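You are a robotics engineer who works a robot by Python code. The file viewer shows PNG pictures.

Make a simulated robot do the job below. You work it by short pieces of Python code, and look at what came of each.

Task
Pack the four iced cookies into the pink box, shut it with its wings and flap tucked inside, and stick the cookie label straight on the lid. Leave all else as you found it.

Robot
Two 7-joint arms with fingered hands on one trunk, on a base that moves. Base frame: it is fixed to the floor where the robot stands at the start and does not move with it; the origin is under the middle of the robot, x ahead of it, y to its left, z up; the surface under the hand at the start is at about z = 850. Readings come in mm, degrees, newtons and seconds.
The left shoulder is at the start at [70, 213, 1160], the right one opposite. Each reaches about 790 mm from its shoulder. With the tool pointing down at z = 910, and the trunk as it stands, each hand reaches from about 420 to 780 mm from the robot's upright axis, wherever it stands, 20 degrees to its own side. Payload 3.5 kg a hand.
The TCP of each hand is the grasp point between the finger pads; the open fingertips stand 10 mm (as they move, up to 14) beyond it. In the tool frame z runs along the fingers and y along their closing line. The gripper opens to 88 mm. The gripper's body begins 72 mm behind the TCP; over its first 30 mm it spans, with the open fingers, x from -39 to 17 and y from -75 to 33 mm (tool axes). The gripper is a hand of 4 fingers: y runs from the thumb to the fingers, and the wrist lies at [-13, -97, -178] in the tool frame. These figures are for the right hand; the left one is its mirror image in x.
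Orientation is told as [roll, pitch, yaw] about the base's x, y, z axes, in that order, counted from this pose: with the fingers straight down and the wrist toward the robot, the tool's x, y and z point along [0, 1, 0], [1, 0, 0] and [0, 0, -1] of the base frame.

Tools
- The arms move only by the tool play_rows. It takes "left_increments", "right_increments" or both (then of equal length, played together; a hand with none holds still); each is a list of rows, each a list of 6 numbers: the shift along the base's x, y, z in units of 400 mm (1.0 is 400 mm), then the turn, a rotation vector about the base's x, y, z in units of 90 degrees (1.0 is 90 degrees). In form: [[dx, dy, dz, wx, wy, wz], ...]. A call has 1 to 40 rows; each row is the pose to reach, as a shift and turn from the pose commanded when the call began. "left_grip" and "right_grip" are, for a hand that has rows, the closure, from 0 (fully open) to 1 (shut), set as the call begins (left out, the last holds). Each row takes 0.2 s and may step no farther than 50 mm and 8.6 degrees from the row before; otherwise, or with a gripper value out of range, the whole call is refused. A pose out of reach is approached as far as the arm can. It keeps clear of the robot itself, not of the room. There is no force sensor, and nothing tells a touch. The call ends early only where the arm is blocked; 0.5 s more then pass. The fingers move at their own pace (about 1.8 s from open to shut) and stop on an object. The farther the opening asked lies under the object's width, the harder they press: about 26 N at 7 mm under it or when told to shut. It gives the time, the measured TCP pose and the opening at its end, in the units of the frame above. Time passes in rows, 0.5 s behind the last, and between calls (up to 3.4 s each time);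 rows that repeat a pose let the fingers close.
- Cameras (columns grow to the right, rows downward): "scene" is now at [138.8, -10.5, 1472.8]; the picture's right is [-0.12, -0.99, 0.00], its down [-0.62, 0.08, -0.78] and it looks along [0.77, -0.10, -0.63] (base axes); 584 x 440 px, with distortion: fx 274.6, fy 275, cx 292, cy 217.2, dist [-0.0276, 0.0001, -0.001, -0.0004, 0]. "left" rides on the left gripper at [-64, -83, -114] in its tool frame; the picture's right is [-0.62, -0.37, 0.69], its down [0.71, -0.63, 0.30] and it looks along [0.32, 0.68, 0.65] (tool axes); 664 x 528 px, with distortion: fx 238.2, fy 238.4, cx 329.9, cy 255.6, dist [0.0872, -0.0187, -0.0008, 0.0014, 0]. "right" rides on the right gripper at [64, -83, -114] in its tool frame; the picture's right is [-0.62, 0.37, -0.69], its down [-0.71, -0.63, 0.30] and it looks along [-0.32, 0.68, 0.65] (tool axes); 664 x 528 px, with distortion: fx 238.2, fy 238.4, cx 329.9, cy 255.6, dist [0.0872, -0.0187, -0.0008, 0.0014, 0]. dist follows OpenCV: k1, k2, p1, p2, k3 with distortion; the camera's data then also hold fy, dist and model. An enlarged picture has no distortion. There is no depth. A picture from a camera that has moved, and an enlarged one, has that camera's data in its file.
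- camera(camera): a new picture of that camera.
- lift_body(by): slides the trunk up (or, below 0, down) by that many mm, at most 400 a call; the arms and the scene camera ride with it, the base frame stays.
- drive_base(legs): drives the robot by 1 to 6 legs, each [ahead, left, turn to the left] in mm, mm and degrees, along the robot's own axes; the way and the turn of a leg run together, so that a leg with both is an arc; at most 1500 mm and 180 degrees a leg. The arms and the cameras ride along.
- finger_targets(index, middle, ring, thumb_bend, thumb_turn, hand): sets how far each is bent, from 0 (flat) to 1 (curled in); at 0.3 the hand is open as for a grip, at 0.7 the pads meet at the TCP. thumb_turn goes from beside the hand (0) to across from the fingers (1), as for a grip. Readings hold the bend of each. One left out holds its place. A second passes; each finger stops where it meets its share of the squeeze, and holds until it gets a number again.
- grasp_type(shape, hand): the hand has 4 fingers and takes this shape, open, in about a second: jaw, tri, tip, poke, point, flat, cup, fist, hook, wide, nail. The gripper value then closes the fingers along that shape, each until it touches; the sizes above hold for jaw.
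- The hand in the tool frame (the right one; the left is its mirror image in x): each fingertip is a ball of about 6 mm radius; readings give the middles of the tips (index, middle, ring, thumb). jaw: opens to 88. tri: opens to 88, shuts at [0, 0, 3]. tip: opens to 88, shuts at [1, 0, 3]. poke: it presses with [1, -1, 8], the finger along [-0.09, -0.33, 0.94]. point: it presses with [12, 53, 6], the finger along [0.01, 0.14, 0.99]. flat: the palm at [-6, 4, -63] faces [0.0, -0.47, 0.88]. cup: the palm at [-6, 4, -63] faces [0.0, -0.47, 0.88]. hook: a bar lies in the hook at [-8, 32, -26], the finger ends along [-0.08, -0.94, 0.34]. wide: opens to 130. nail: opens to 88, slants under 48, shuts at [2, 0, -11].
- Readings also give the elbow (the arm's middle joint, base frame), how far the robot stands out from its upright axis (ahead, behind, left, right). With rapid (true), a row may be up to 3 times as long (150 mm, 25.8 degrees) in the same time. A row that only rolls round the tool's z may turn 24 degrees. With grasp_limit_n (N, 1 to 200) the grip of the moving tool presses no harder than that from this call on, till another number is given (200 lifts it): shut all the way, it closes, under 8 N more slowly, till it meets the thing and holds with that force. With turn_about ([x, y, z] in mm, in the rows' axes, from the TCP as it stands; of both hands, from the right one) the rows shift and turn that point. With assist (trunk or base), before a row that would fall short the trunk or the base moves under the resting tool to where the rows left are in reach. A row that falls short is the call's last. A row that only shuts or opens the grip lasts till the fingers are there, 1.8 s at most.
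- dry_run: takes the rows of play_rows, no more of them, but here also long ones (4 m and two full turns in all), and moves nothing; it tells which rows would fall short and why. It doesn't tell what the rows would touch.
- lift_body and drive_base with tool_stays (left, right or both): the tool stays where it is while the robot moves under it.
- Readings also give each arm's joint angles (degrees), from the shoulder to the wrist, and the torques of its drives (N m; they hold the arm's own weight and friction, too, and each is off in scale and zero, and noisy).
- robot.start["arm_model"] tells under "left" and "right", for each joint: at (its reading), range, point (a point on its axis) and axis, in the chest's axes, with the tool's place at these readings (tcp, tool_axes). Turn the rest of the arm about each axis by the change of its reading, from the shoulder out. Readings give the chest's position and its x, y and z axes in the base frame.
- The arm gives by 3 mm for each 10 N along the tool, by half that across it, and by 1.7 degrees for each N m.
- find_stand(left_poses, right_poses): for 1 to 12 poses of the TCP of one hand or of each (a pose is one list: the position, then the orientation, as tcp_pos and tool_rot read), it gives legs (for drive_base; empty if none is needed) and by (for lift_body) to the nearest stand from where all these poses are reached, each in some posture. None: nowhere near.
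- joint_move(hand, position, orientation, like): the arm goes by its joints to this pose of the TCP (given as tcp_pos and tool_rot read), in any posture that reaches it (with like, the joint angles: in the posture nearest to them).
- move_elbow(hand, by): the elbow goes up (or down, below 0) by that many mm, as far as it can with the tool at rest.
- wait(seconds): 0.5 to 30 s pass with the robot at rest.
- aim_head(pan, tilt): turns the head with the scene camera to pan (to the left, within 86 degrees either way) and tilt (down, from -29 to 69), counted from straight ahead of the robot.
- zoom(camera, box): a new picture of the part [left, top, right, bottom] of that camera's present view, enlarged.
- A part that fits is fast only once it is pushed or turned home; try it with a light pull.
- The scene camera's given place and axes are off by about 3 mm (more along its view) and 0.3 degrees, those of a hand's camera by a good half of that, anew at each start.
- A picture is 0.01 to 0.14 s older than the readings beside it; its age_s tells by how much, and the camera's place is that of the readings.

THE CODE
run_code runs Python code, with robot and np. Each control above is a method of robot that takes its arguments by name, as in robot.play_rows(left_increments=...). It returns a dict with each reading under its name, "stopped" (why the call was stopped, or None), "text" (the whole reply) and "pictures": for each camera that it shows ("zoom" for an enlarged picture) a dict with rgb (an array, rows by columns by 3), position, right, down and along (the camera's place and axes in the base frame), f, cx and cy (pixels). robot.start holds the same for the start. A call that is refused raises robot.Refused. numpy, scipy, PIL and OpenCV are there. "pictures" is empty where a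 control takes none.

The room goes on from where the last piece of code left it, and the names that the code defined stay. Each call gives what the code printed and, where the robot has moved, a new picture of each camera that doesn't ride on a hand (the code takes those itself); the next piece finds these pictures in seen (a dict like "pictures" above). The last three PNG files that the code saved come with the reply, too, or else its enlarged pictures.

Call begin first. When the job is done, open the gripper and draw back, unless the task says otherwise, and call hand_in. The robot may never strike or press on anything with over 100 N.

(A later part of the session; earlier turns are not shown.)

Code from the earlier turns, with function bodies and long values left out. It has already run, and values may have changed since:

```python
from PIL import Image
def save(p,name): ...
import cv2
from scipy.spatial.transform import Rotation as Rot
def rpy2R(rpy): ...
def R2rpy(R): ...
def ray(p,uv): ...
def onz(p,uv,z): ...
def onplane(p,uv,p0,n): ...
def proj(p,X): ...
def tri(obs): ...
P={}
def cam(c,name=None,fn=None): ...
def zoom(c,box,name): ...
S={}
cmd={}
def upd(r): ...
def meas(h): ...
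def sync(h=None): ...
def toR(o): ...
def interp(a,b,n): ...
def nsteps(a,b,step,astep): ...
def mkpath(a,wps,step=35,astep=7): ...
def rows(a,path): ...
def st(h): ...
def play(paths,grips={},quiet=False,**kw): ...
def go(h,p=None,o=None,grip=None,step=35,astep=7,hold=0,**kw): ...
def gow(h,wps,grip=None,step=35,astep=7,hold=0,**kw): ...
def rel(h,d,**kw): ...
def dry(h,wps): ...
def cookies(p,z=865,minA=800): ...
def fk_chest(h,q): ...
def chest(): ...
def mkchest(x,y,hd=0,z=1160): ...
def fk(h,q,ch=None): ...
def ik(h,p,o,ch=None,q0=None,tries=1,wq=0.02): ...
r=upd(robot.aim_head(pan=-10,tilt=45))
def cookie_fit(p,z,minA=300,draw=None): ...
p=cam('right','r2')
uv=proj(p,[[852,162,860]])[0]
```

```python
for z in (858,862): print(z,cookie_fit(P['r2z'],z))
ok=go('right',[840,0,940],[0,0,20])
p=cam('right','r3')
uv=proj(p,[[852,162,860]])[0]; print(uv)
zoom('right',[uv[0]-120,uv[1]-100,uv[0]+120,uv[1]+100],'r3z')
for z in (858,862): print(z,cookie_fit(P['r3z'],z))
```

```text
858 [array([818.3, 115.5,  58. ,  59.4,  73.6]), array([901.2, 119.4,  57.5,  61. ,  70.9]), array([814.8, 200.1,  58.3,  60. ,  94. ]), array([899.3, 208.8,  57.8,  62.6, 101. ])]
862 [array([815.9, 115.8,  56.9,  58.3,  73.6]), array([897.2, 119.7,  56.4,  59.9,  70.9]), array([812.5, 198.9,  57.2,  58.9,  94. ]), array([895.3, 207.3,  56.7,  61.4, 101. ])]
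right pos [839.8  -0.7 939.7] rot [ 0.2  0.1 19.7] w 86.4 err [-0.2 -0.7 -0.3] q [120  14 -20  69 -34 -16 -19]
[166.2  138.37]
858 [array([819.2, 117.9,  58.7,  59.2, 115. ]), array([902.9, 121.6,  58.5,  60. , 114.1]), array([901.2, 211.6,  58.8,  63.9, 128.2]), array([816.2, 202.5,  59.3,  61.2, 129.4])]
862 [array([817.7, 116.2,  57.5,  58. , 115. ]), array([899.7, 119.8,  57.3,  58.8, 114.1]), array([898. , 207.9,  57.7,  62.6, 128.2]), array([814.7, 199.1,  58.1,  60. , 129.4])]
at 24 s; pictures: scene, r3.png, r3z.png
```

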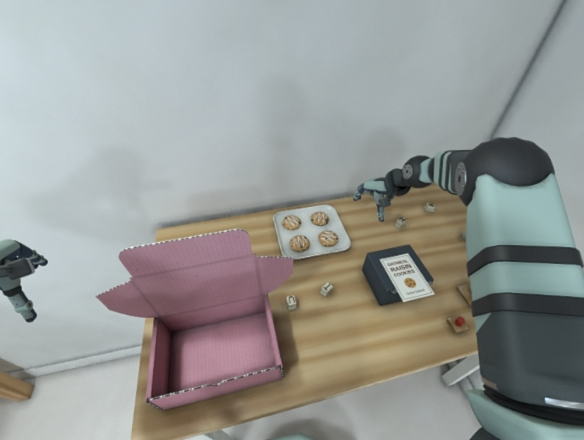

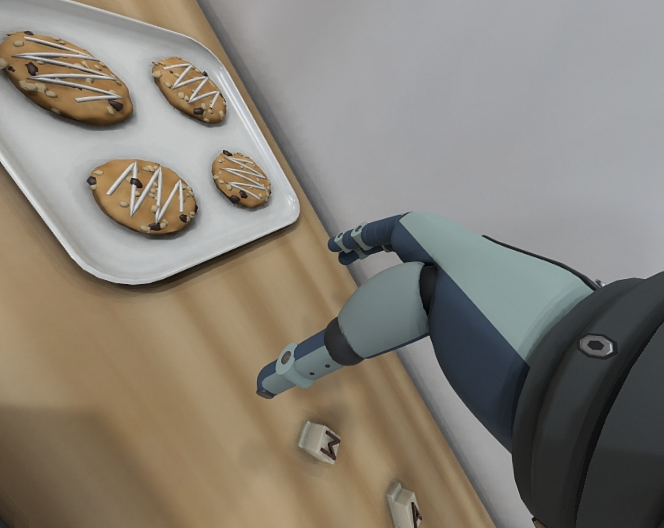

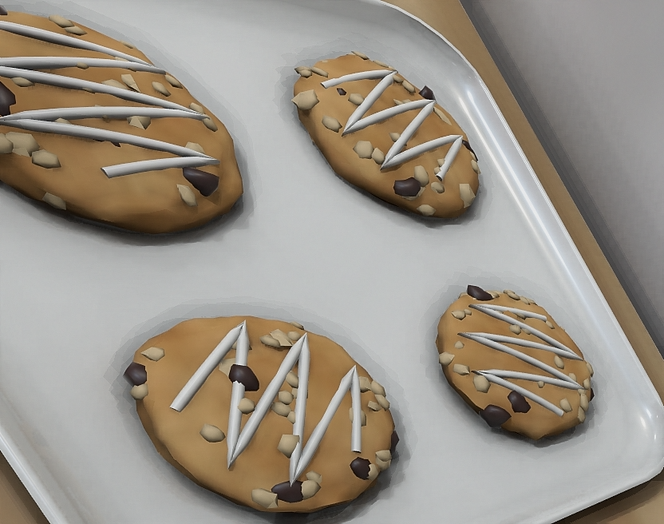

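```python
a,b,t2=P['r2z'],P['r3z'],P['t2']
for u,v,w in [((303,370),(244,376),(377,275)),((247,381),(135,373),(372,318)),((329,443),(288,491),(442,276)),((273,403),(175,408),(395,305)),((263,231),(201,181),(243,267)),((409,261),(479,292),(287,157)),((425,352),(495,415),(382,172)),((363,191),(407,187),(208,175))]:
    print(tri([(a,u),(b,v)]),tri([(a,u),(b,v),(t2,w)]))
go('right',[812,100,940],[0,0,20])
for g in (0.0,0.1,0.2,0.3,0.4,0.5):
    go('right',grip=g,hold=2,quiet=True); print(g,S['right_gripper_width'],S['right_fingertips'],S['right_bend'])
go('right',grip=0.1,hold=2)
```

```text
(array([811.82, 123.66, 867.75]), [0.7, 0.7]) (array([812.8 , 124.34, 867.04]), [1.5, 0.1, 1.4])
(array([792.52, 130.09, 862.56]), [0.8, 0.8]) (array([793.6 , 131.04, 861.34]), [1.7, 0.1, 1.6])
(array([808.79,  93.2 , 863.62]), [0.6, 0.6]) (array([809.81,  93.92, 863.16]), [1.7, 0.3, 2.0])
(array([795.06, 118.34, 866.5 ]), [0.7, 0.7]) (array([796.52, 119.57, 864.47]), [1.9, 0.2, 1.9])
(array([827.97, 181.14, 865.27]), [0.8, 0.8]) (array([829.49, 182.29, 864.31]), [1.8, 0.3, 1.9])
(array([894.33, 145.28, 865.32]), [0.9, 0.9]) (array([896.76, 146.42, 863.05]), [1.6, 0.7, 0.9])
(array([877.85, 102.19, 862.29]), [0.8, 0.8]) (array([880.12, 102.9 , 860.59]), [1.8, 0.3, 1.7])
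(array([889.46, 185.59, 864.3 ]), [0.7, 0.7]) (array([891.27, 186.67, 862.92]), [1.3, 0.5, 1.0])
right pos [814.2 103.  941.4] rot [ 0.2  0.1 19.7] w 86.4 err [2.2 3.  1.4] q [128   1 -15  88 -27  -5 -15]
0.0 86.4 [[7.5, 48.8, 0.9], [-6.2, 50.6, 2.6], [-21.0, -6.0, -46.9], [-0.9, -50.9, 0.5]] [0.31, 0.3, 0.95, 0.3, 0.97]
0.1 80.5 [[6.5, 43.4, 4.3], [-7.4, 46.5, 2.8], [-21.4, -6.2, -45.9], [0.1, -46.6, 3.3]] [0.35, 0.34, 0.95, 0.34, 0.98]
0.2 74.2 [[7.2, 40.7, 4.9], [-7.4, 40.4, 3.9], [-21.4, -6.2, -45.9], [-0.6, -41.4, 3.1]] [0.36, 0.38, 0.95, 0.38, 0.98]
0.3 63.7 [[7.9, 37.4, 3.3], [-7.2, 36.5, 3.6], [-21.4, -6.2, -45.9], [0.1, -36.8, 2.8]] [0.42, 0.42, 0.95, 0.42, 0.99]
0.4 55.3 [[6.7, 33.6, 3.8], [-6.8, 31.6, 2.5], [-21.0, -6.3, -46.9], [0.2, -33.5, 3.4]] [0.45, 0.46, 0.95, 0.44, 0.99]
0.5 44.0 [[6.6, 28.1, 4.1], [-7.6, 26.9, 3.0], [-21.1, -5.5, -45.1], [-0.3, -29.0, 3.3]] [0.49, 0.5, 0.95, 0.5, 1.0]
right pos [814.  103.  941.4] rot [ 0.2  0.1 19.7] w 80.6 err [2.  3.  1.4] q [128   1 -15  88 -27  -5 -15]
at 34 s; pictures: scene
```

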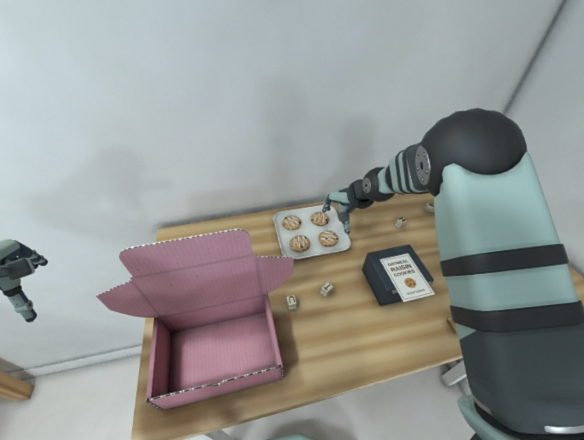

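```python
def ortho(p,z,x0,x1,y0,y1,sc=3,grid=20,name=None,plane=None):
    xs=np.arange(x1,x0,-1/sc); ys=np.arange(y1,y0,-1/sc)
    Xg,Yg=np.meshgrid(xs,ys,indexing='ij')
    pts=np.stack([Xg.ravel(),Yg.ravel(),np.full(Xg.size,z)],1)
    uv=proj(p,pts).astype(np.float32).reshape(*Xg.shape,2)
    im=cv2.remap(p['rgb'],uv[...,0],uv[...,1],cv2.INTER_LINEAR).copy()
    if grid:
        for x in range(int(np.ceil(x0/grid)*grid),int(x1),grid):
            v=int((x1-x)*sc); cv2.line(im,(0,v),(8,v),(255,0,0),1); cv2.putText(im,str(x),(10,v+4),0,0.35,(255,0,0),1)
            for y in range(int(np.ceil(y0/grid)*grid),int(y1),grid): cv2.circle(im,(int((y1-y)*sc),v),1,(255,0,0),-1)
        for y in range(int(np.ceil(y0/grid)*grid),int(y1),grid):
            u=int((y1-y)*sc); cv2.line(im,(u,0),(u,8),(0,0,255),1); cv2.putText(im,str(y),(u-10,20),0,0.35,(0,0,255),1)
    if name: Image.fromarray(im).save(name+'.png')
    return im
ortho(P['r2z'],862,740,970,40,280,name='o1'); ortho(P['t2'],862,740,970,40,280,name='o2');
```

```text
at 34 s; pictures: o1.png, o2.png
```

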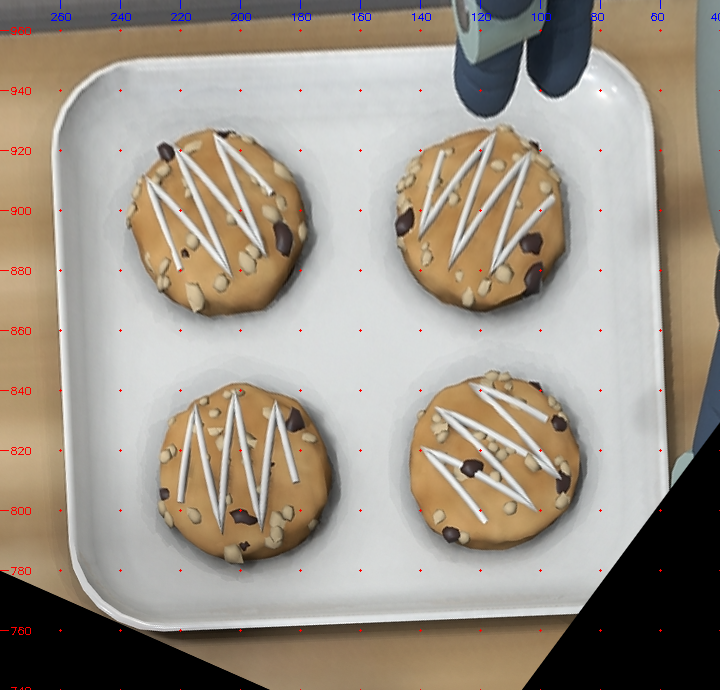

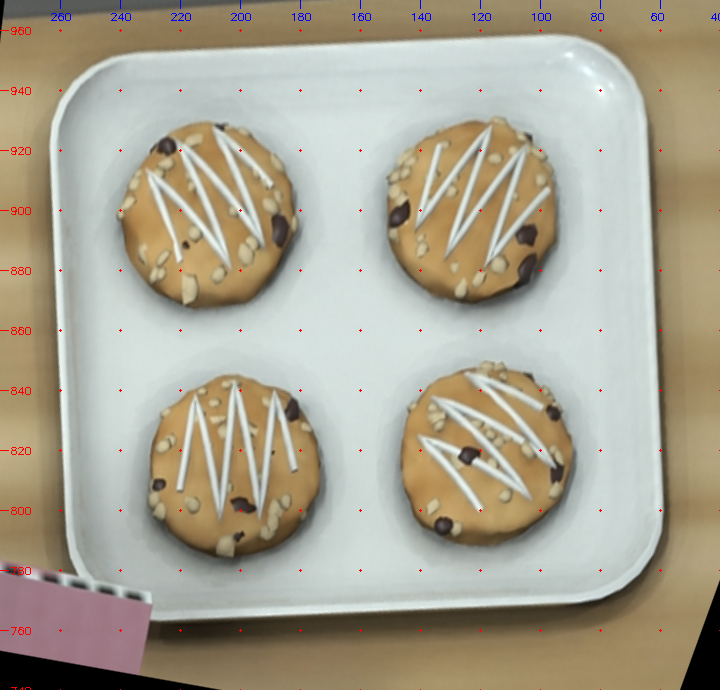

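```python
def fix(h,p=None,o=None,n=2,tol=0.8,**kw):
    p=cmd[h][0].copy() if p is None else np.array(p,float); R=cmd[h][1].copy() if o is None else toR(o)
    for i in range(n):
        m=meas(h)
        if np.linalg.norm(m[0]-p)<tol and np.degrees(Rot.from_matrix(m[1]@R.T).magnitude())<0.5: break
        sync(h); go(h,p,R,quiet=True,**kw)
    st(h)
def tips(h):
    p,R=meas(h); return np.array([p+R@np.array(t) for t in S[h+'_fingertips']])
def handzoom(h,name,half=110,pt=None):
    p=cam(h,name+'_full'); c=meas(h)[0] if pt is None else pt
    uv=proj(p,[c])[0]; return zoom(h,[max(0,uv[0]-half),max(0,uv[1]-half*0.8),min(664,uv[0]+half),min(528,uv[1]+half*0.8)],name)
assert go('right',[817,116.5,890],[0,0,45],grip=0.15,step=20)
fix('right')
assert go('right',[817,116.5,870],step=8)
fix('right')
print(tips('right'),S['right_joint torques'])
handzoom('right','h1')
```

```text
right pos [815.  118.2 889.1] rot [ 0.1  0.2 45. ] w 74.9 err [-2.   1.7 -0.9] q [115   6 -15  72 -42 -13 -34]
right pos [817.8 116.5 889.7] rot [ 0.  -0.7 45. ] w 74.9 err [ 0.8  0.  -0.3] q [114   6 -15  71 -42 -13 -34]
right pos [818.5 116.3 868.3] rot [ 0.  -0.7 45. ] w 74.9 err [ 1.5 -0.2 -1.7] q [111   7 -15  69 -42 -12 -34]
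right pos [817.3 115.3 869.6] rot [-0.4  0.1 45. ] w 74.9 err [ 0.3 -1.2 -0.4] q [112   6 -15  70 -42 -12 -34]
[[841.57 149.85 865.38]
 [852.45 140.95 867.07]
 [828.16  96.77 914.86]
 [785.85  84.38 866.07]] [14.77, -0.79, -0.85, -3.76, -0.54, 0.34, 0.03]
at 39 s; pictures: scene, h1_full.png, h1.png
```

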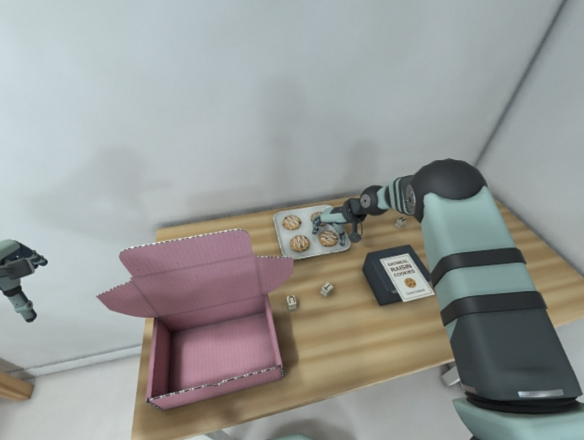

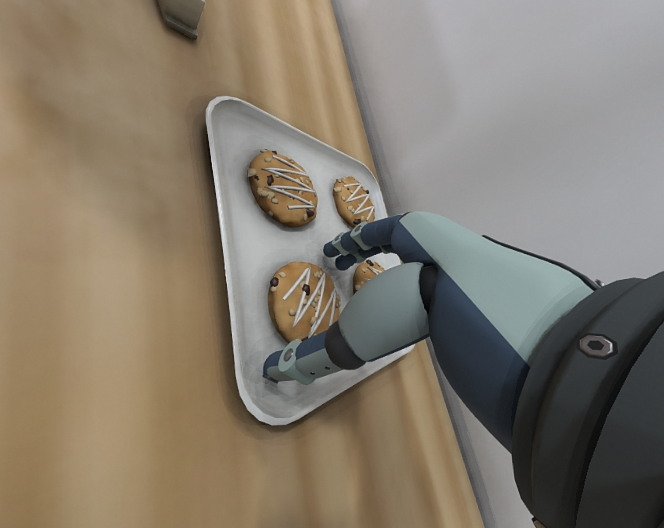

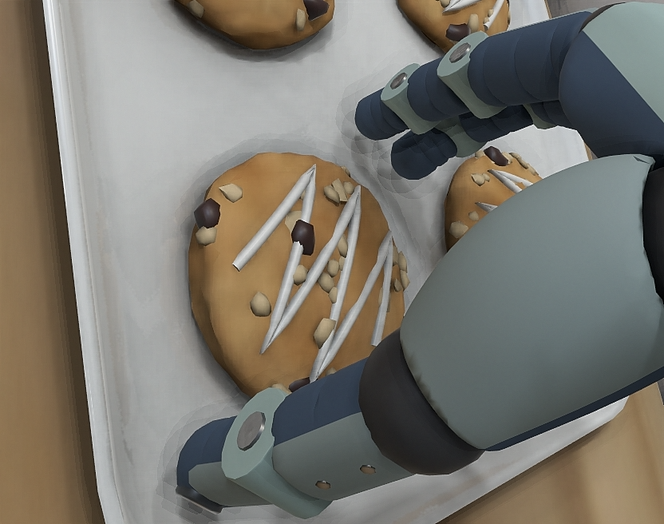

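```python
for z in (867,865,863,861.5):
    go('right',[817,116.5,z],quiet=True)
    print(z,S['right_tcp_pos'],S['right_tool_rot'],S['right_joint torques'],S['right_bend'],tips('right')[[0,1,3],2])
handzoom('right','h1')
```

```text
867 [815.9, 116.5, 866.4] [-0.4, 0.1, 45.0] [14.6, -0.38, -0.44, -3.91, -0.51, 0.36, 0.08] [0.36, 0.36, 0.95, 0.37, 0.98] [862.18 863.87 862.87]
865 [816.0, 115.7, 864.8] [-0.4, 0.1, 45.0] [14.73, -0.13, -0.56, -3.69, -0.53, 0.35, 0.05] [0.36, 0.36, 0.95, 0.37, 0.98] [860.58 862.27 861.27]
863 [817.3, 116.1, 862.7] [-0.4, -0.1, 44.9] [13.05, -1.33, -0.48, -3.25, -0.31, 0.17, 0.09] [0.36, 0.36, 0.95, 0.37, 0.98] [858.62 860.32 859.02]
861.5 [817.6, 116.2, 862.5] [-0.4, -0.2, 44.9] [12.17, -0.27, -0.82, -2.89, -0.11, 0.05, 0.03] [0.36, 0.37, 0.95, 0.37, 0.98] [858.49 860.2  858.74]
at 41 s; pictures: scene, h1_full.png, h1.png
```

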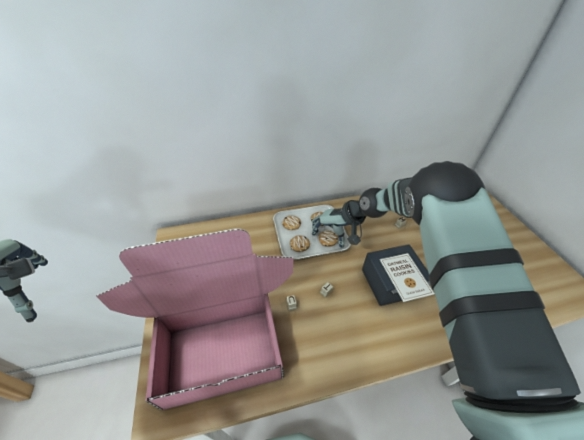

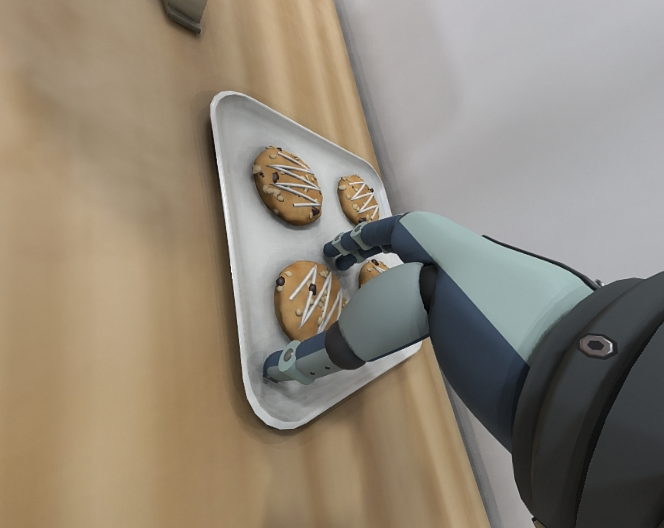

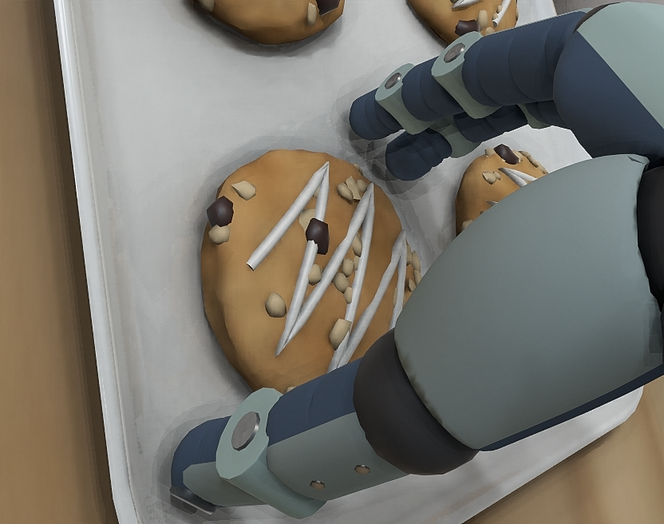

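```python
go('right',[817,116.5,863.5])
go('right',grip=0.6,hold=6,grasp_limit_n=5)
print(S['right_fingertips'],S['right_bend'],S['right_joint torques'])
rel('right',[0,0,25],step=6)
print(S['right_fingertips'],S['right_bend'])
handzoom('right','h1')
```

```text
right pos [817.5 116.  862.4] rot [-0.4 -0.2 44.9] w 74.8 err [ 0.5 -0.5 -1.1] q [110   7 -15  69 -42 -11 -35]
right pos [817.7 117.7 863.6] rot [-0.4  0.  44.9] w 43.7 err [0.7 1.2 0.1] q [111   6 -15  69 -42 -12 -34]
[[7.2, 28.2, 4.0], [-7.7, 29.2, 3.1], [-20.9, -5.2, -53.0], [-0.3, -27.4, 2.9]] [0.49, 0.49, 1.0, 0.51, 1.0] [12.55, -0.59, -0.87, -2.62, -0.16, -0.06, 0.04]
right pos [816.4 116.2 888.2] rot [-0.3  0.1 45. ] w 33.2 err [-0.6 -0.3 -0.3] q [114   6 -15  72 -42 -13 -34]
[[7.2, 23.3, 3.7], [-7.7, 22.8, 2.6], [-20.9, -6.1, -47.5], [-0.1, -23.9, 3.1]] [0.54, 0.54, 0.95, 0.55, 1.0]
at 45 s; pictures: scene, h1_full.png, h1.png
```

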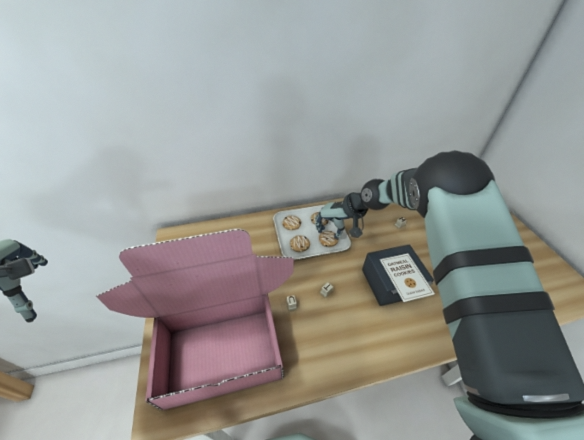

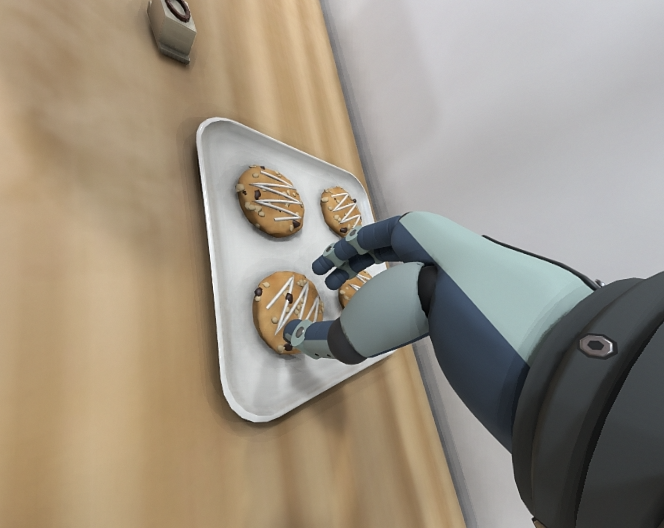

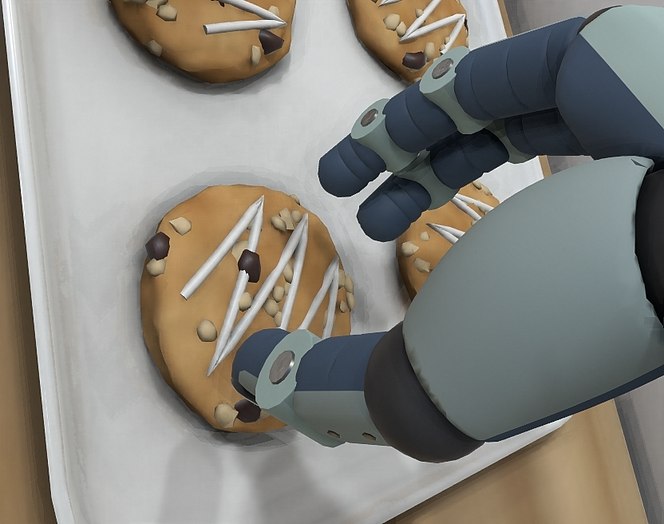

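```python
print(cookie_fit(P['h1_full'],862))
go('right',grip=0.2,hold=3)
fix('right',[817,116.5,888],[0,0,45])
p=cam('right','h2'); ortho(p,861,770,870,70,170,sc=5,grid=10,name='o1')
go('right',[817,116.5,863],step=8)
def mark(p,X,col=(255,0,0)):
    im=p['rgb'].copy()
    for u,v in proj(p,X): cv2.circle(im,(int(round(u)),int(round(v))),3,col,-1)
    return im
ims=[]
for g in (0.2,0.3,0.37,0.44):
    go('right',grip=g,hold=3,quiet=True,grasp_limit_n=5)
    print(g,S['right_gripper_width'],S['right_tcp_pos'],S['right_fingertips'],S['right_joint torques'])
    p=zoom('right',[240,225,390,405],'tmp'); a=mark(p,tips('right')[[0,1,3]])
    p=zoom('scene',[305,215,355,255],'tmp'); b=mark(p,tips('right')[[0,1,3]])
    ims.append(np.vstack([cv2.resize(a,(480,int(480*a.shape[0]/a.shape[1]))),cv2.resize(b,(480,int(480*b.shape[0]/b.shape[1])))]))
import os; os.remove('tmp.png')
Image.fromarray(np.hstack(ims[:2])).save('m1.png'); Image.fromarray(np.hstack(ims[2:])).save('m2.png')
```

```text
[array([811.9,  27. ,  44. ,  64.6,  40.1]), array([815.5, 113.2,  56.4,  57.5,  74.3]), array([894.8, 205.5,  54.1,  62.3, 124.3]), array([812.6, 196.6,  57.1,  57.4,  84.9])]
right pos [816.6 116.3 888.1] rot [-0.3  0.1 45. ] w 73.2 err [-0.4 -0.2 -0.4] q [114   6 -15  72 -42 -13 -34]
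right pos [816.6 116.3 888.1] rot [-0.3  0.1 45. ] w 73.2 err [-0.4 -0.2 -0.4] q [114   6 -15  72 -42 -13 -34]
right pos [815.  115.3 864.1] rot [-0.3 -0.1 45. ] w 73.0 err [-2.  -1.2  1.1] q [111   6 -15  70 -42 -11 -35]
0.2 70.5 [815.3, 115.4, 864.3] [[6.9, 40.6, 3.9], [-7.1, 37.4, 2.4], [-21.6, -4.6, -51.3], [-0.3, -38.2, 3.7]] [12.6, -0.29, -0.75, -2.53, -0.3, 0.07, 0.02]
0.3 59.5 [815.2, 115.3, 864.1] [[7.3, 34.9, 4.3], [-6.5, 33.6, 3.1], [-21.0, -4.7, -53.3], [0.7, -33.8, 3.2]] [12.77, -0.56, -0.67, -2.75, -0.32, 0.1, 0.06]
0.37 50.6 [815.4, 115.6, 864.1] [[7.4, 31.7, 3.4], [-7.2, 30.1, 3.5], [-21.0, -4.5, -49.8], [0.1, -31.7, 2.0]] [12.79, -0.28, -0.85, -2.84, -0.31, 0.14, 0.0]
0.44 49.5 [815.4, 115.6, 864.2] [[7.7, 31.0, 3.8], [-6.8, 29.5, 2.2], [-21.2, -6.2, -50.1], [-0.5, -31.9, 3.1]] [12.7, -0.7, -0.95, -2.66, -0.25, 0.0, 0.03]
at 52 s; pictures: scene, o1.png, m1.png, m2.png
```

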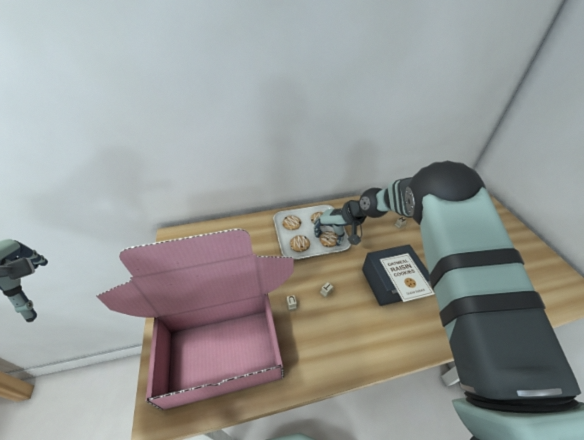

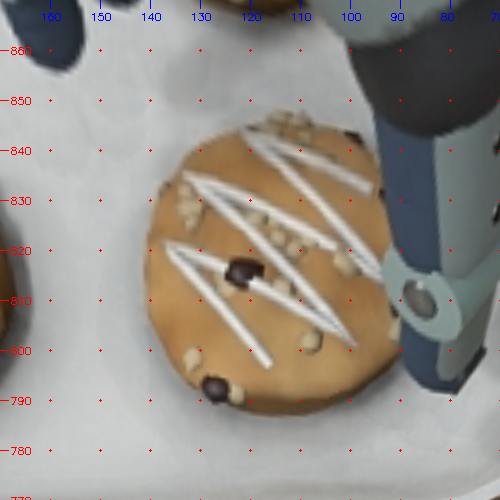

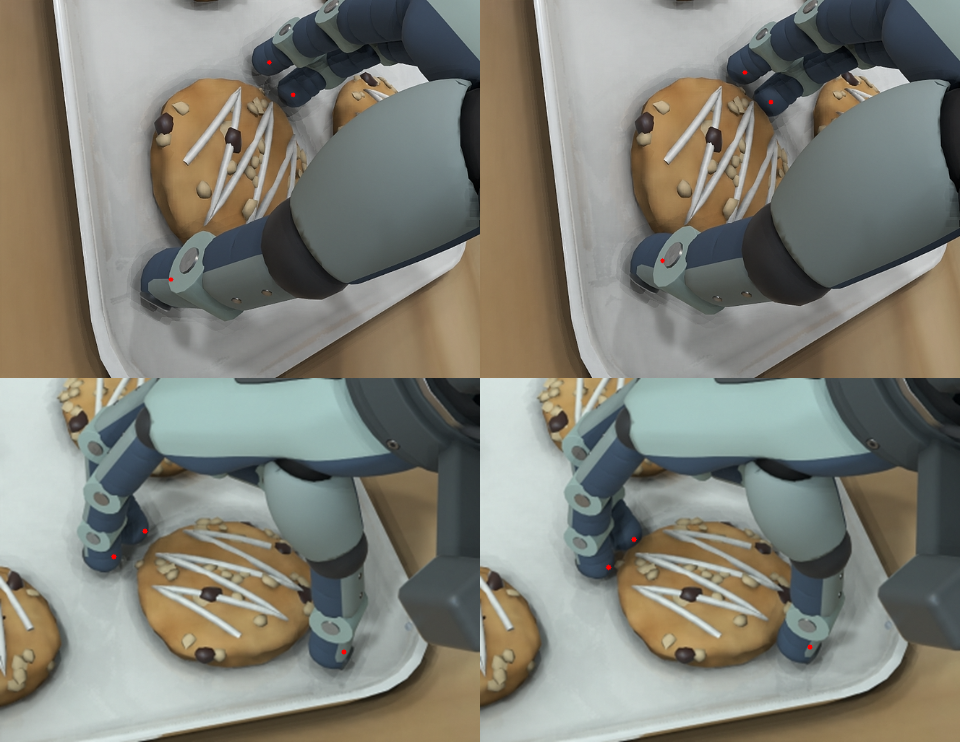

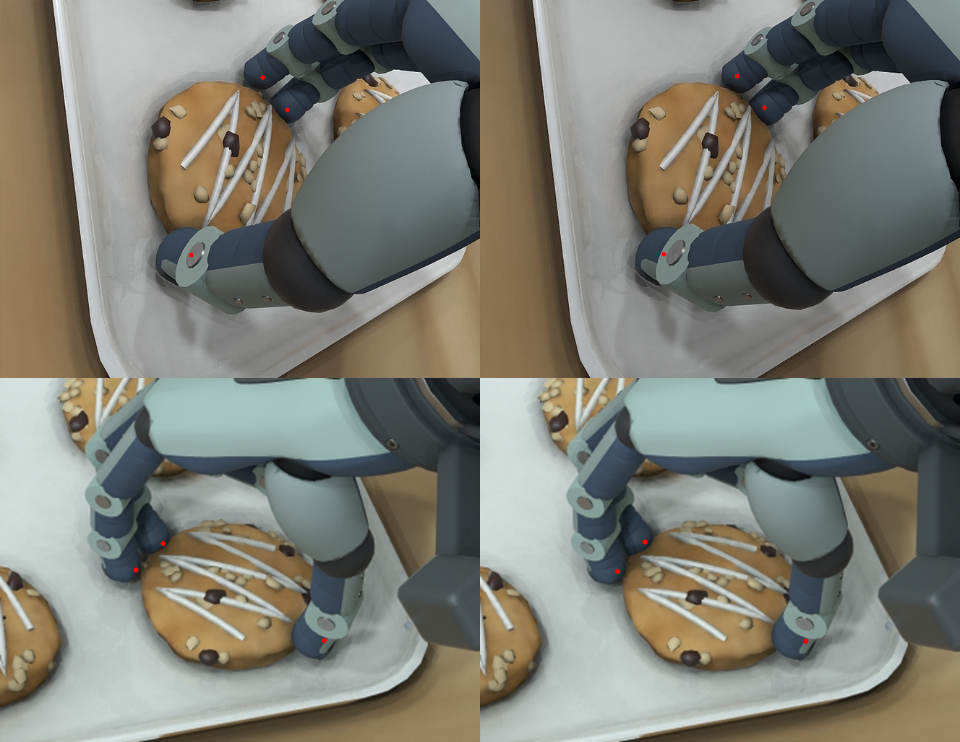

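```python
def two(name,hb=[240,225,390,405],sb=None,h='right'):
    if sb is None:
        ps=robot.camera(camera='scene')['pictures']['scene']; u,v=proj(ps,[meas(h)[0]])[0]; sb=[u-28,v-22,u+28,v+22]
    a=robot.zoom(camera=h,box=[int(x) for x in hb])['pictures']['zoom']; b=robot.zoom(camera='scene',box=[int(x) for x in sb])['pictures']['zoom']
    P[name+'h']=a;P[name+'s']=b
    A=a['rgb'];B=b['rgb']; H=440
    im=np.hstack([cv2.resize(A,(int(A.shape[1]*H/A.shape[0]),H)),cv2.resize(B,(int(B.shape[1]*H/B.shape[0]),H))]); Image.fromarray(im).save(name+'.png')
def fs(h='right'): print('w',S[h+'_gripper_width'],S[h+'_tcp_pos'],S[h+'_fingertips'],S[h+'_joint torques'])
rel('right',[0,0,12],step=2); fs()
two('m1')
```

```text
right pos [815.7 115.9 874. ] rot [-0.3  0.1 45. ] w 49.3 err [-1.3 -0.6 -1. ] q [112   6 -15  71 -42 -12 -34]
w 49.3 [815.7, 115.9, 874.0] [[7.8, 30.7, 3.7], [-6.9, 30.9, 2.4], [-21.1, -6.6, -46.5], [-0.2, -31.3, 3.1]] [15.18, -0.08, -0.96, -3.54, -0.67, 0.36, 0.04]
at 54 s; pictures: scene, m1.png
```

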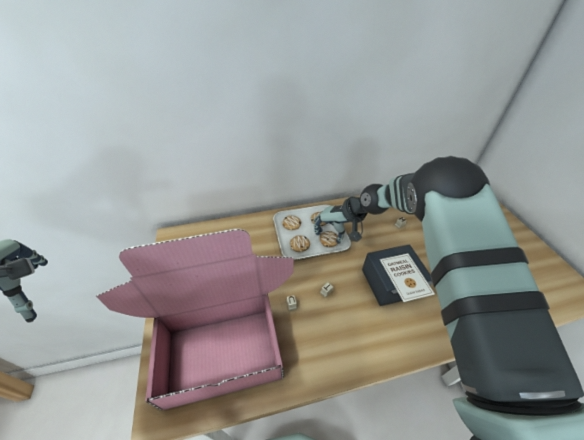

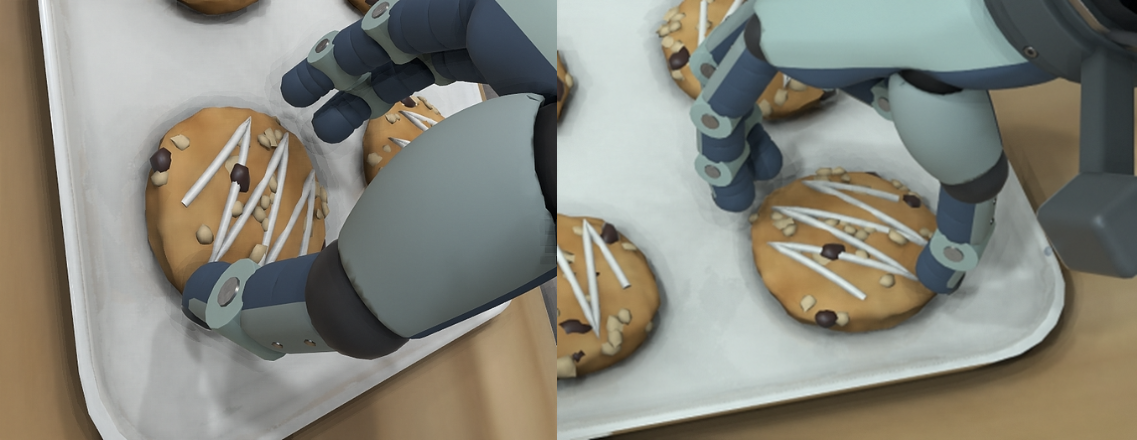

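```python
def Rzy(z,y):
    z=np.array(z,float); z/=np.linalg.norm(z); y=np.array(y,float); y-=z*(y@z); y/=np.linalg.norm(y); return np.stack([np.cross(y,z),y,z],1)
go('right',grip=0.2,hold=1,quiet=True)
assert go('right',[800,100,1000],[0,0,45])
cp=seen['scene']['position']; T=np.array([720,150,1180.]); v=(T-cp)/np.linalg.norm(T-cp)
y=np.cross([0,0,1.],v); y/=np.linalg.norm(y); z=np.cross(-v,y); Rv=np.stack([-v,y,z],1); print(R2rpy(Rv),z)
dry('right',[([780,100,1100],[0,0,45]),(T,Rv)])
print(ik('right',T,Rv,tries=3))
```

```text
right pos [798.  100.6 998.3] rot [-0.3  0.1 45. ] w 71.7 err [-2.   0.6 -1.7] q [131   6 -19  79 -46 -22 -32]
[34.04  0.   67.34] [-0.52  0.22 -0.83]
every row is in reach
right fingertips at the last pose, as now bent (base frame): [[726.0, 190.0, 1180.0], [738.0, 185.0, 1173.0], [757.0, 127.0, 1207.0], [701.0, 111.0, 1177.0]]
(array([124.8 ,  30.18,  41.46,  52.68, -21.73, -92.8 , -25.28]), np.float64(0.03435973564649934))
at 56 s; pictures: scene
```

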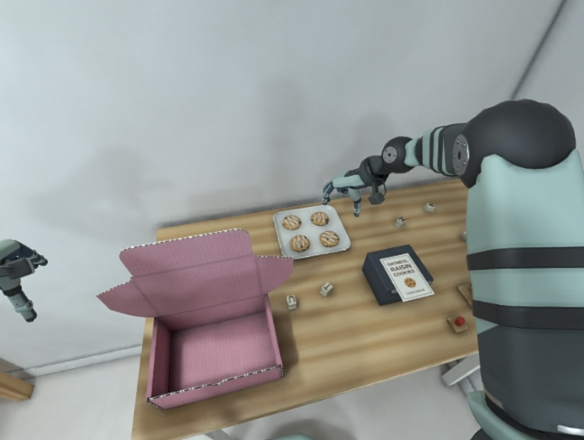

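```python
assert gow('right',[([780,100,1100],[0,0,45]),(T,Rv)])
def side(h='right',sc=4,yr=(-75,75),zr=(-70,30)):
    ps=robot.camera(camera='scene')['pictures']['scene']; p0,R=meas(h)
    uv=proj(ps,[p0+R@np.array([0,y,z]) for y in yr for z in zr]); b=[int(uv[:,0].min()),int(uv[:,1].min()),int(uv[:,0].max())+1,int(uv[:,1].max())+1]
    p=robot.zoom(camera='scene',box=b)['pictures']['zoom']
    ys=np.arange(yr[1],yr[0],-1/sc); zs=np.arange(zr[0],zr[1],1/sc); Z,Y=np.meshgrid(zs,ys,indexing='ij')
    pts=p0+np.stack([0*Y.ravel(),Y.ravel(),Z.ravel()],1)@R.T
    uv=proj(p,pts).astype(np.float32).reshape(*Y.shape,2); im=cv2.remap(p['rgb'],uv[...,0],uv[...,1],cv2.INTER_LINEAR).copy()
    for y in range(int(np.ceil(yr[0]/10))*10,yr[1],10):
        for z in range(int(np.ceil(zr[0]/10))*10,zr[1],10): cv2.circle(im,(int((yr[1]-y)*sc),int((z-zr[0])*sc)),3 if (y==0 and z==0) else 1,(255,0,0),-1)
    for t in S[h+'_fingertips']: cv2.circle(im,(int((yr[1]-t[1])*sc),int((t[2]-zr[0])*sc)),6*sc,(255,255,0),1)
    cv2.putText(im,'%s %.1f'%(S[h+'_shape'],S[h+'_gripper_width']),(5,15),0,0.6,(255,0,0),2)
    return im
ims=[]
go('right',grip=0.36,hold=4,quiet=True); ims.append(side()); fs()
upd(robot.grasp_type(shape='jaw',hand='right'))
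go('right',grip=0.36,hold=4,quiet=True); ims.append(side()); fs()
go('right',grip=1,hold=12,quiet=True); ims.append(side()); fs()
upd(robot.grasp_type(shape='nail',hand='right'))
for g in (0.25,0.36,0.45,0.6,1):
    go('right',grip=g,hold=6,quiet=True); ims.append(side()); fs(); print(S['right_bend'])
Image.fromarray(np.vstack([np.hstack(ims[:2]),np.hstack(ims[2:4])])).save('m1.png'); Image.fromarray(np.vstack([np.hstack(ims[4:6]),np.hstack(ims[6:8])])).save('m2.png')
```

```text
right pos [ 718.6  147.2 1178.5] rot [33.8  0.2 67.2] w 71.7 err [-1.4 -2.8 -1.5] q [121  31  43  49 -42 -95  -6]
w 58.2 [718.2, 147.7, 1178.1] [[7.8, 33.5, 4.2], [-7.0, 34.0, 2.7], [-21.1, -6.6, -46.5], [0.3, -35.2, 3.7]] [13.71, -2.12, 3.86, -2.81, -0.51, 0.26, 0.07]
w 56.1 [718.2, 147.7, 1178.1] [[5.6, 34.5, 2.9], [-8.8, 34.0, 2.3], [-22.9, 33.8, -0.5], [-0.4, -34.2, 2.6]] [13.78, -2.27, 3.9, -2.81, -0.49, 0.27, 0.09]
w 0.0 [718.2, 147.7, 1178.1] [[5.4, 2.5, 2.0], [-8.8, 2.2, 2.7], [-22.4, 3.5, 0.3], [-0.6, -3.9, 1.7]] [13.87, -2.08, 3.86, -2.96, -0.5, 0.27, 0.08]
w 66.0 [718.2, 147.7, 1178.1] [[-0.1, 39.4, -0.1], [-7.3, -4.0, -39.1], [-20.1, -6.2, -45.8], [-0.1, -38.6, 0.1]] [13.86, -2.07, 3.89, -2.85, -0.47, 0.26, 0.1]
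[0.41, 0.93, 0.95, 0.38, 1.0]
w 56.1 [718.2, 147.7, 1178.1] [[-0.1, 34.5, -6.0], [-7.3, -4.0, -39.1], [-20.1, -6.2, -45.8], [0.5, -34.7, -7.1]] [13.69, -2.11, 3.81, -2.83, -0.49, 0.26, 0.05]
[0.48, 0.93, 0.95, 0.38, 1.0]
w 48.4 [718.2, 147.7, 1178.1] [[0.1, 30.3, -10.8], [-7.3, -4.0, -39.1], [-20.1, -6.2, -45.8], [0.9, -29.3, -11.1]] [13.79, -2.13, 3.92, -2.91, -0.48, 0.28, 0.07]
[0.55, 0.93, 0.95, 0.38, 1.0]
w 36.3 [718.2, 147.7, 1178.1] [[0.5, 23.9, -11.5], [-8.0, -3.1, -39.0], [-20.1, -6.2, -45.8], [-0.3, -25.2, -11.8]] [13.7, -2.09, 4.01, -2.93, -0.49, 0.27, 0.09]
[0.63, 0.93, 0.95, 0.42, 1.0]
w 0.0 [718.2, 147.7, 1178.1] [[5.5, 2.2, -9.8], [-6.8, -3.1, -47.9], [-21.6, -4.8, -53.1], [2.6, -5.6, -11.7]] [13.61, -2.14, 3.96, -2.84, -0.5, 0.26, 0.07]
[0.76, 1.0, 1.0, 0.54, 1.0]
at 82 s; pictures: scene, m1.png, m2.png
```

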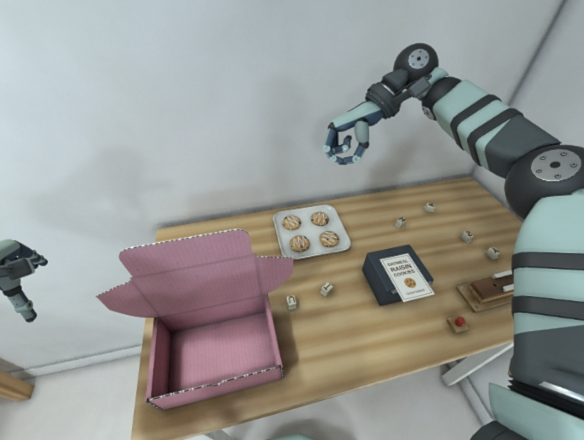

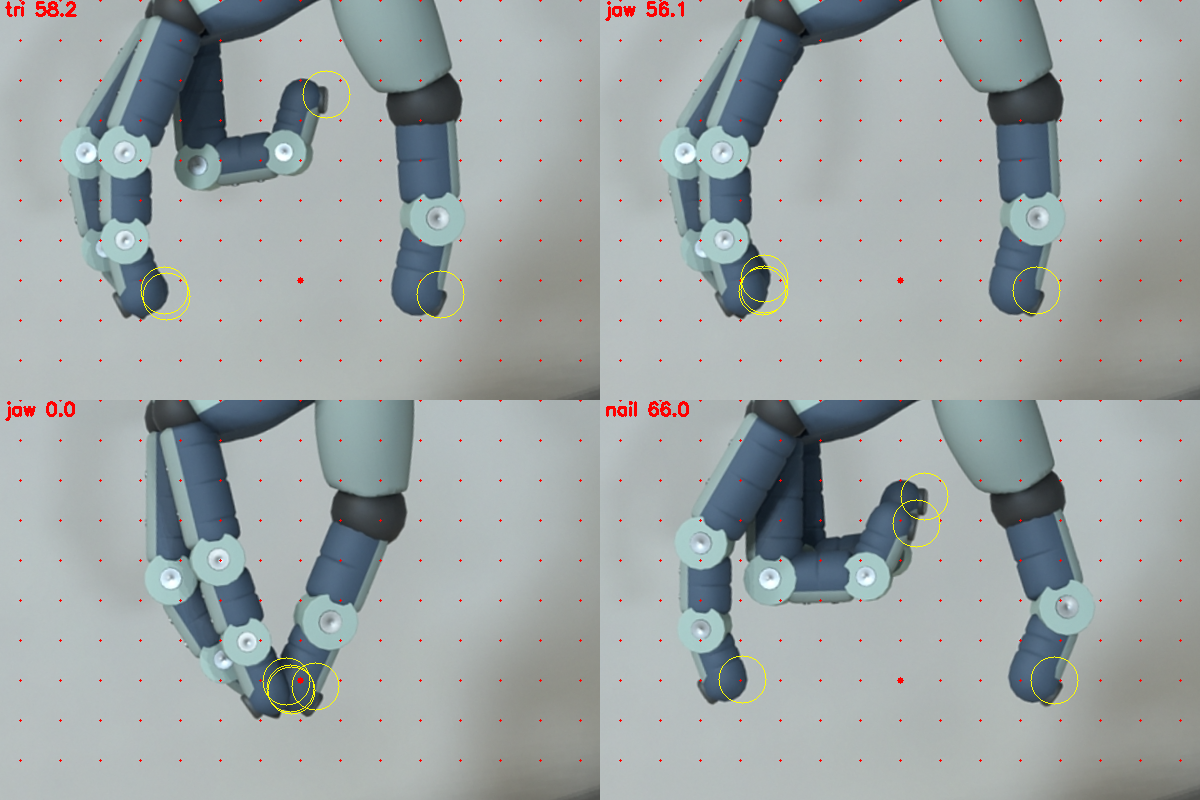

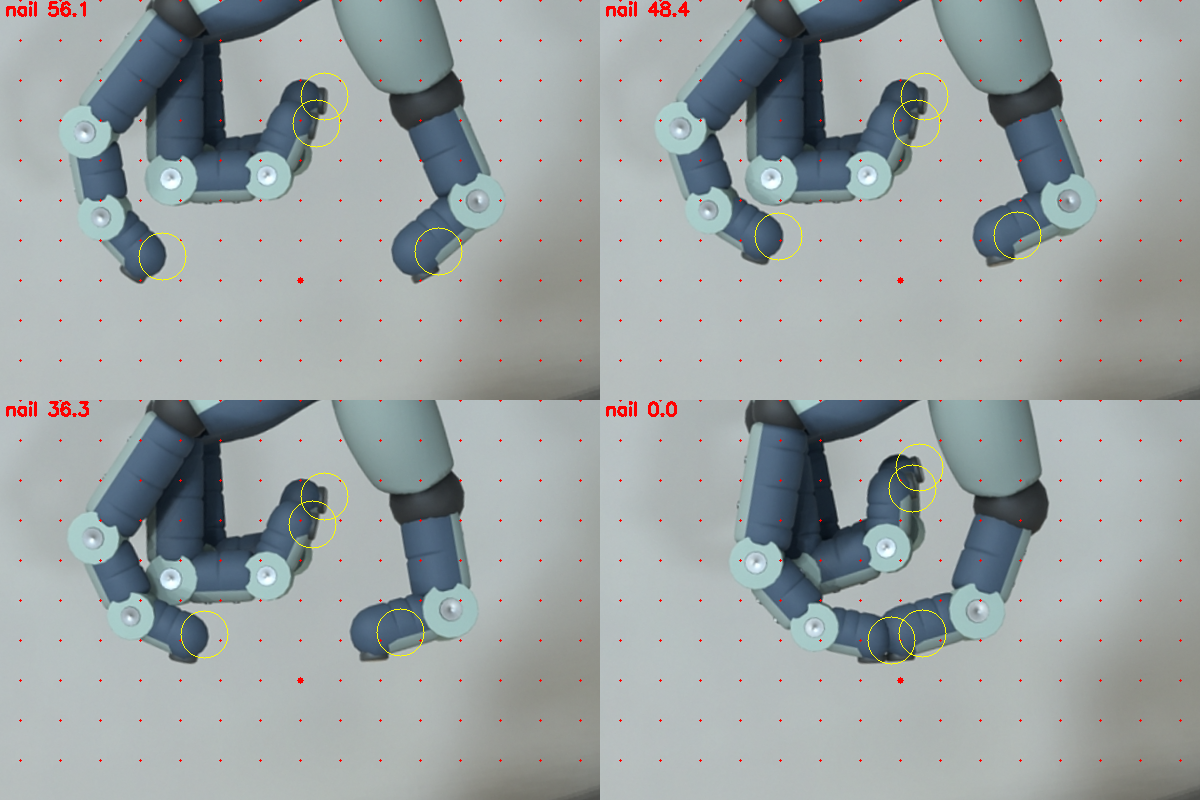

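```python
upd(robot.grasp_type(shape='poke',hand='right')); fs()
assert gow('right',[([780,100,1100],[0,0,45]),([815,113,900],[0,0,45])])
fix('right')
p=cam('right','h2'); cf=cookie_fit(p,859); print(cf)
def probe(h,d,maxd,step=1.0,thr=0.13,verbose=False,joints=(4,5)):
    d=np.array(d,float); d/=np.linalg.norm(d)
    t0=np.array(S[h+'_joint torques']); p0=cmd[h][0].copy(); s=0
    while s<maxd-1e-6:
        s=min(maxd,s+step); go(h,p0+d*s,quiet=True)
        dt=np.array(S[h+'_joint torques'])-t0
        if verbose: print(round(s,1),S[h+'_tcp_pos'],dt)
        if np.linalg.norm(dt[list(joints)])>thr: return True,dt
    return False,dt
fs()
```

```text
w 0.0 [718.2, 147.6, 1178.1] [[2.0, 2.8, 4.5], [-8.2, -2.9, -34.7], [-21.4, -6.0, -43.0], [10.5, 1.5, -31.2]] [13.72, -1.94, 3.97, -3.02, -0.45, 0.19, 0.05]
right pos [814.6 111.7 898.2] rot [-0.1  0.2 45.1] w 0.0 err [-0.4 -1.3 -1.8] q [115   4 -21  71 -47 -12 -30]
right pos [814.4 112.4 902.1] rot [-0.1 -0.3 45.2] w 0.0 err [-0.6 -0.6  2.1] q [115   4 -21  72 -48 -11 -30]
[array([815.7, 112.8,  57.2,  58.2,  83.2]), array([898.4, 208.4,  56.8,  61.6, 112.8]), array([814.9, 199.9,  57.8,  58. ,  74.3])]
w 0.0 [814.4, 112.4, 902.1] [[1.8, 0.5, 2.9], [-8.1, -3.1, -39.4], [-21.3, -6.7, -46.1], [5.3, -2.5, -33.5]] [14.0, -0.21, -1.18, -3.96, -0.59, 0.28, 0.05]
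at 88 s; pictures: scene, h2.png
```

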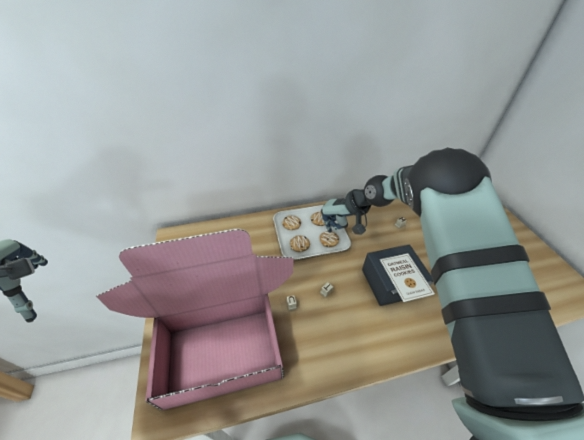

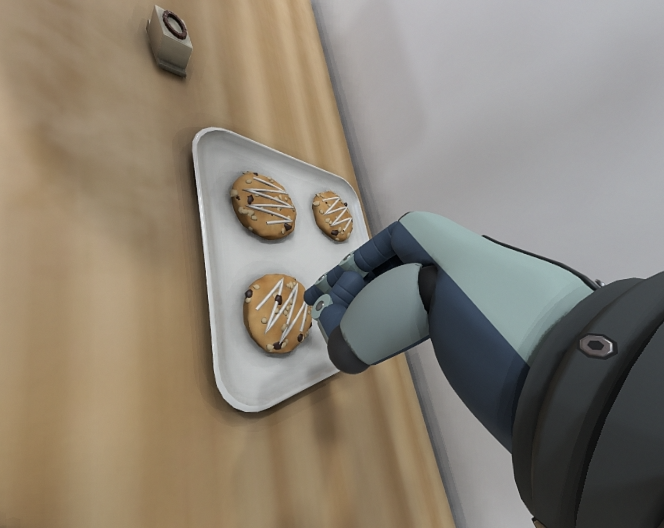

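```python
c=np.array([815.7,113.]); u=np.array([.707,.707])
for rr,z0 in ((50,867),(34,870),(30,872),(26,875),(21,877),(12,879)):
    xy=c+u*rr+np.array([1.0,-1.5])
    go('right',[*xy,885],quiet=True); go('right',[*xy,z0],step=6,quiet=True)
    hit,dt=probe('right',[0,0,-1],14,step=0.8,thr=0.12)
    t=tips('right')[0]; print(rr,hit,'tip r',round(np.linalg.norm(t[:2]-c),1),'z',round(t[2],1),'tcp z',S['right_tcp_pos'][2],'cmd',round(cmd['right'][0][2],1),dt[[0,3,4,5]])
    go('right',[*xy,885],quiet=True)
go('right',[815,113,900]); p=cam('right','h2'); print(cookie_fit(p,859))
```

```text
50 True tip r 49.8 z 859.9 tcp z 862.2 cmd 861.4 [-1.01  0.31  0.08 -0.26]
34 True tip r 31.3 z 868.7 tcp z 870.8 cmd 869.2 [ 0.07  0.06 -0.04  0.15]
30 True tip r 27.4 z 868.5 tcp z 870.0 cmd 870.4 [-0.25 -0.24  0.07 -0.12]
26 True tip r 24.5 z 867.2 tcp z 869.0 cmd 867.8 [-0.72 -0.19  0.08 -0.11]
21 True tip r 17.7 z 875.2 tcp z 877.0 cmd 876.2 [-0.18 -0.14 -0.17 -0.01]
12 True tip r 10.2 z 870.2 tcp z 872.0 cmd 871.8 [ 0.53 -0.19 -0.12 -0.08]
right pos [815.4 113.3 900.5] rot [-0.2 -0.3 44.6] w 0.0 err [0.4 0.3 0.5] q [115   4 -20  72 -47 -11 -30]
[array([815. , 112.5,  57. ,  58.4,  53.9]), array([897.4, 207.7,  57.7,  60.5, 110.1]), array([814.4, 199.7,  57.3,  58.2,  44.7])]
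at 117 s; pictures: scene, h2.png
```

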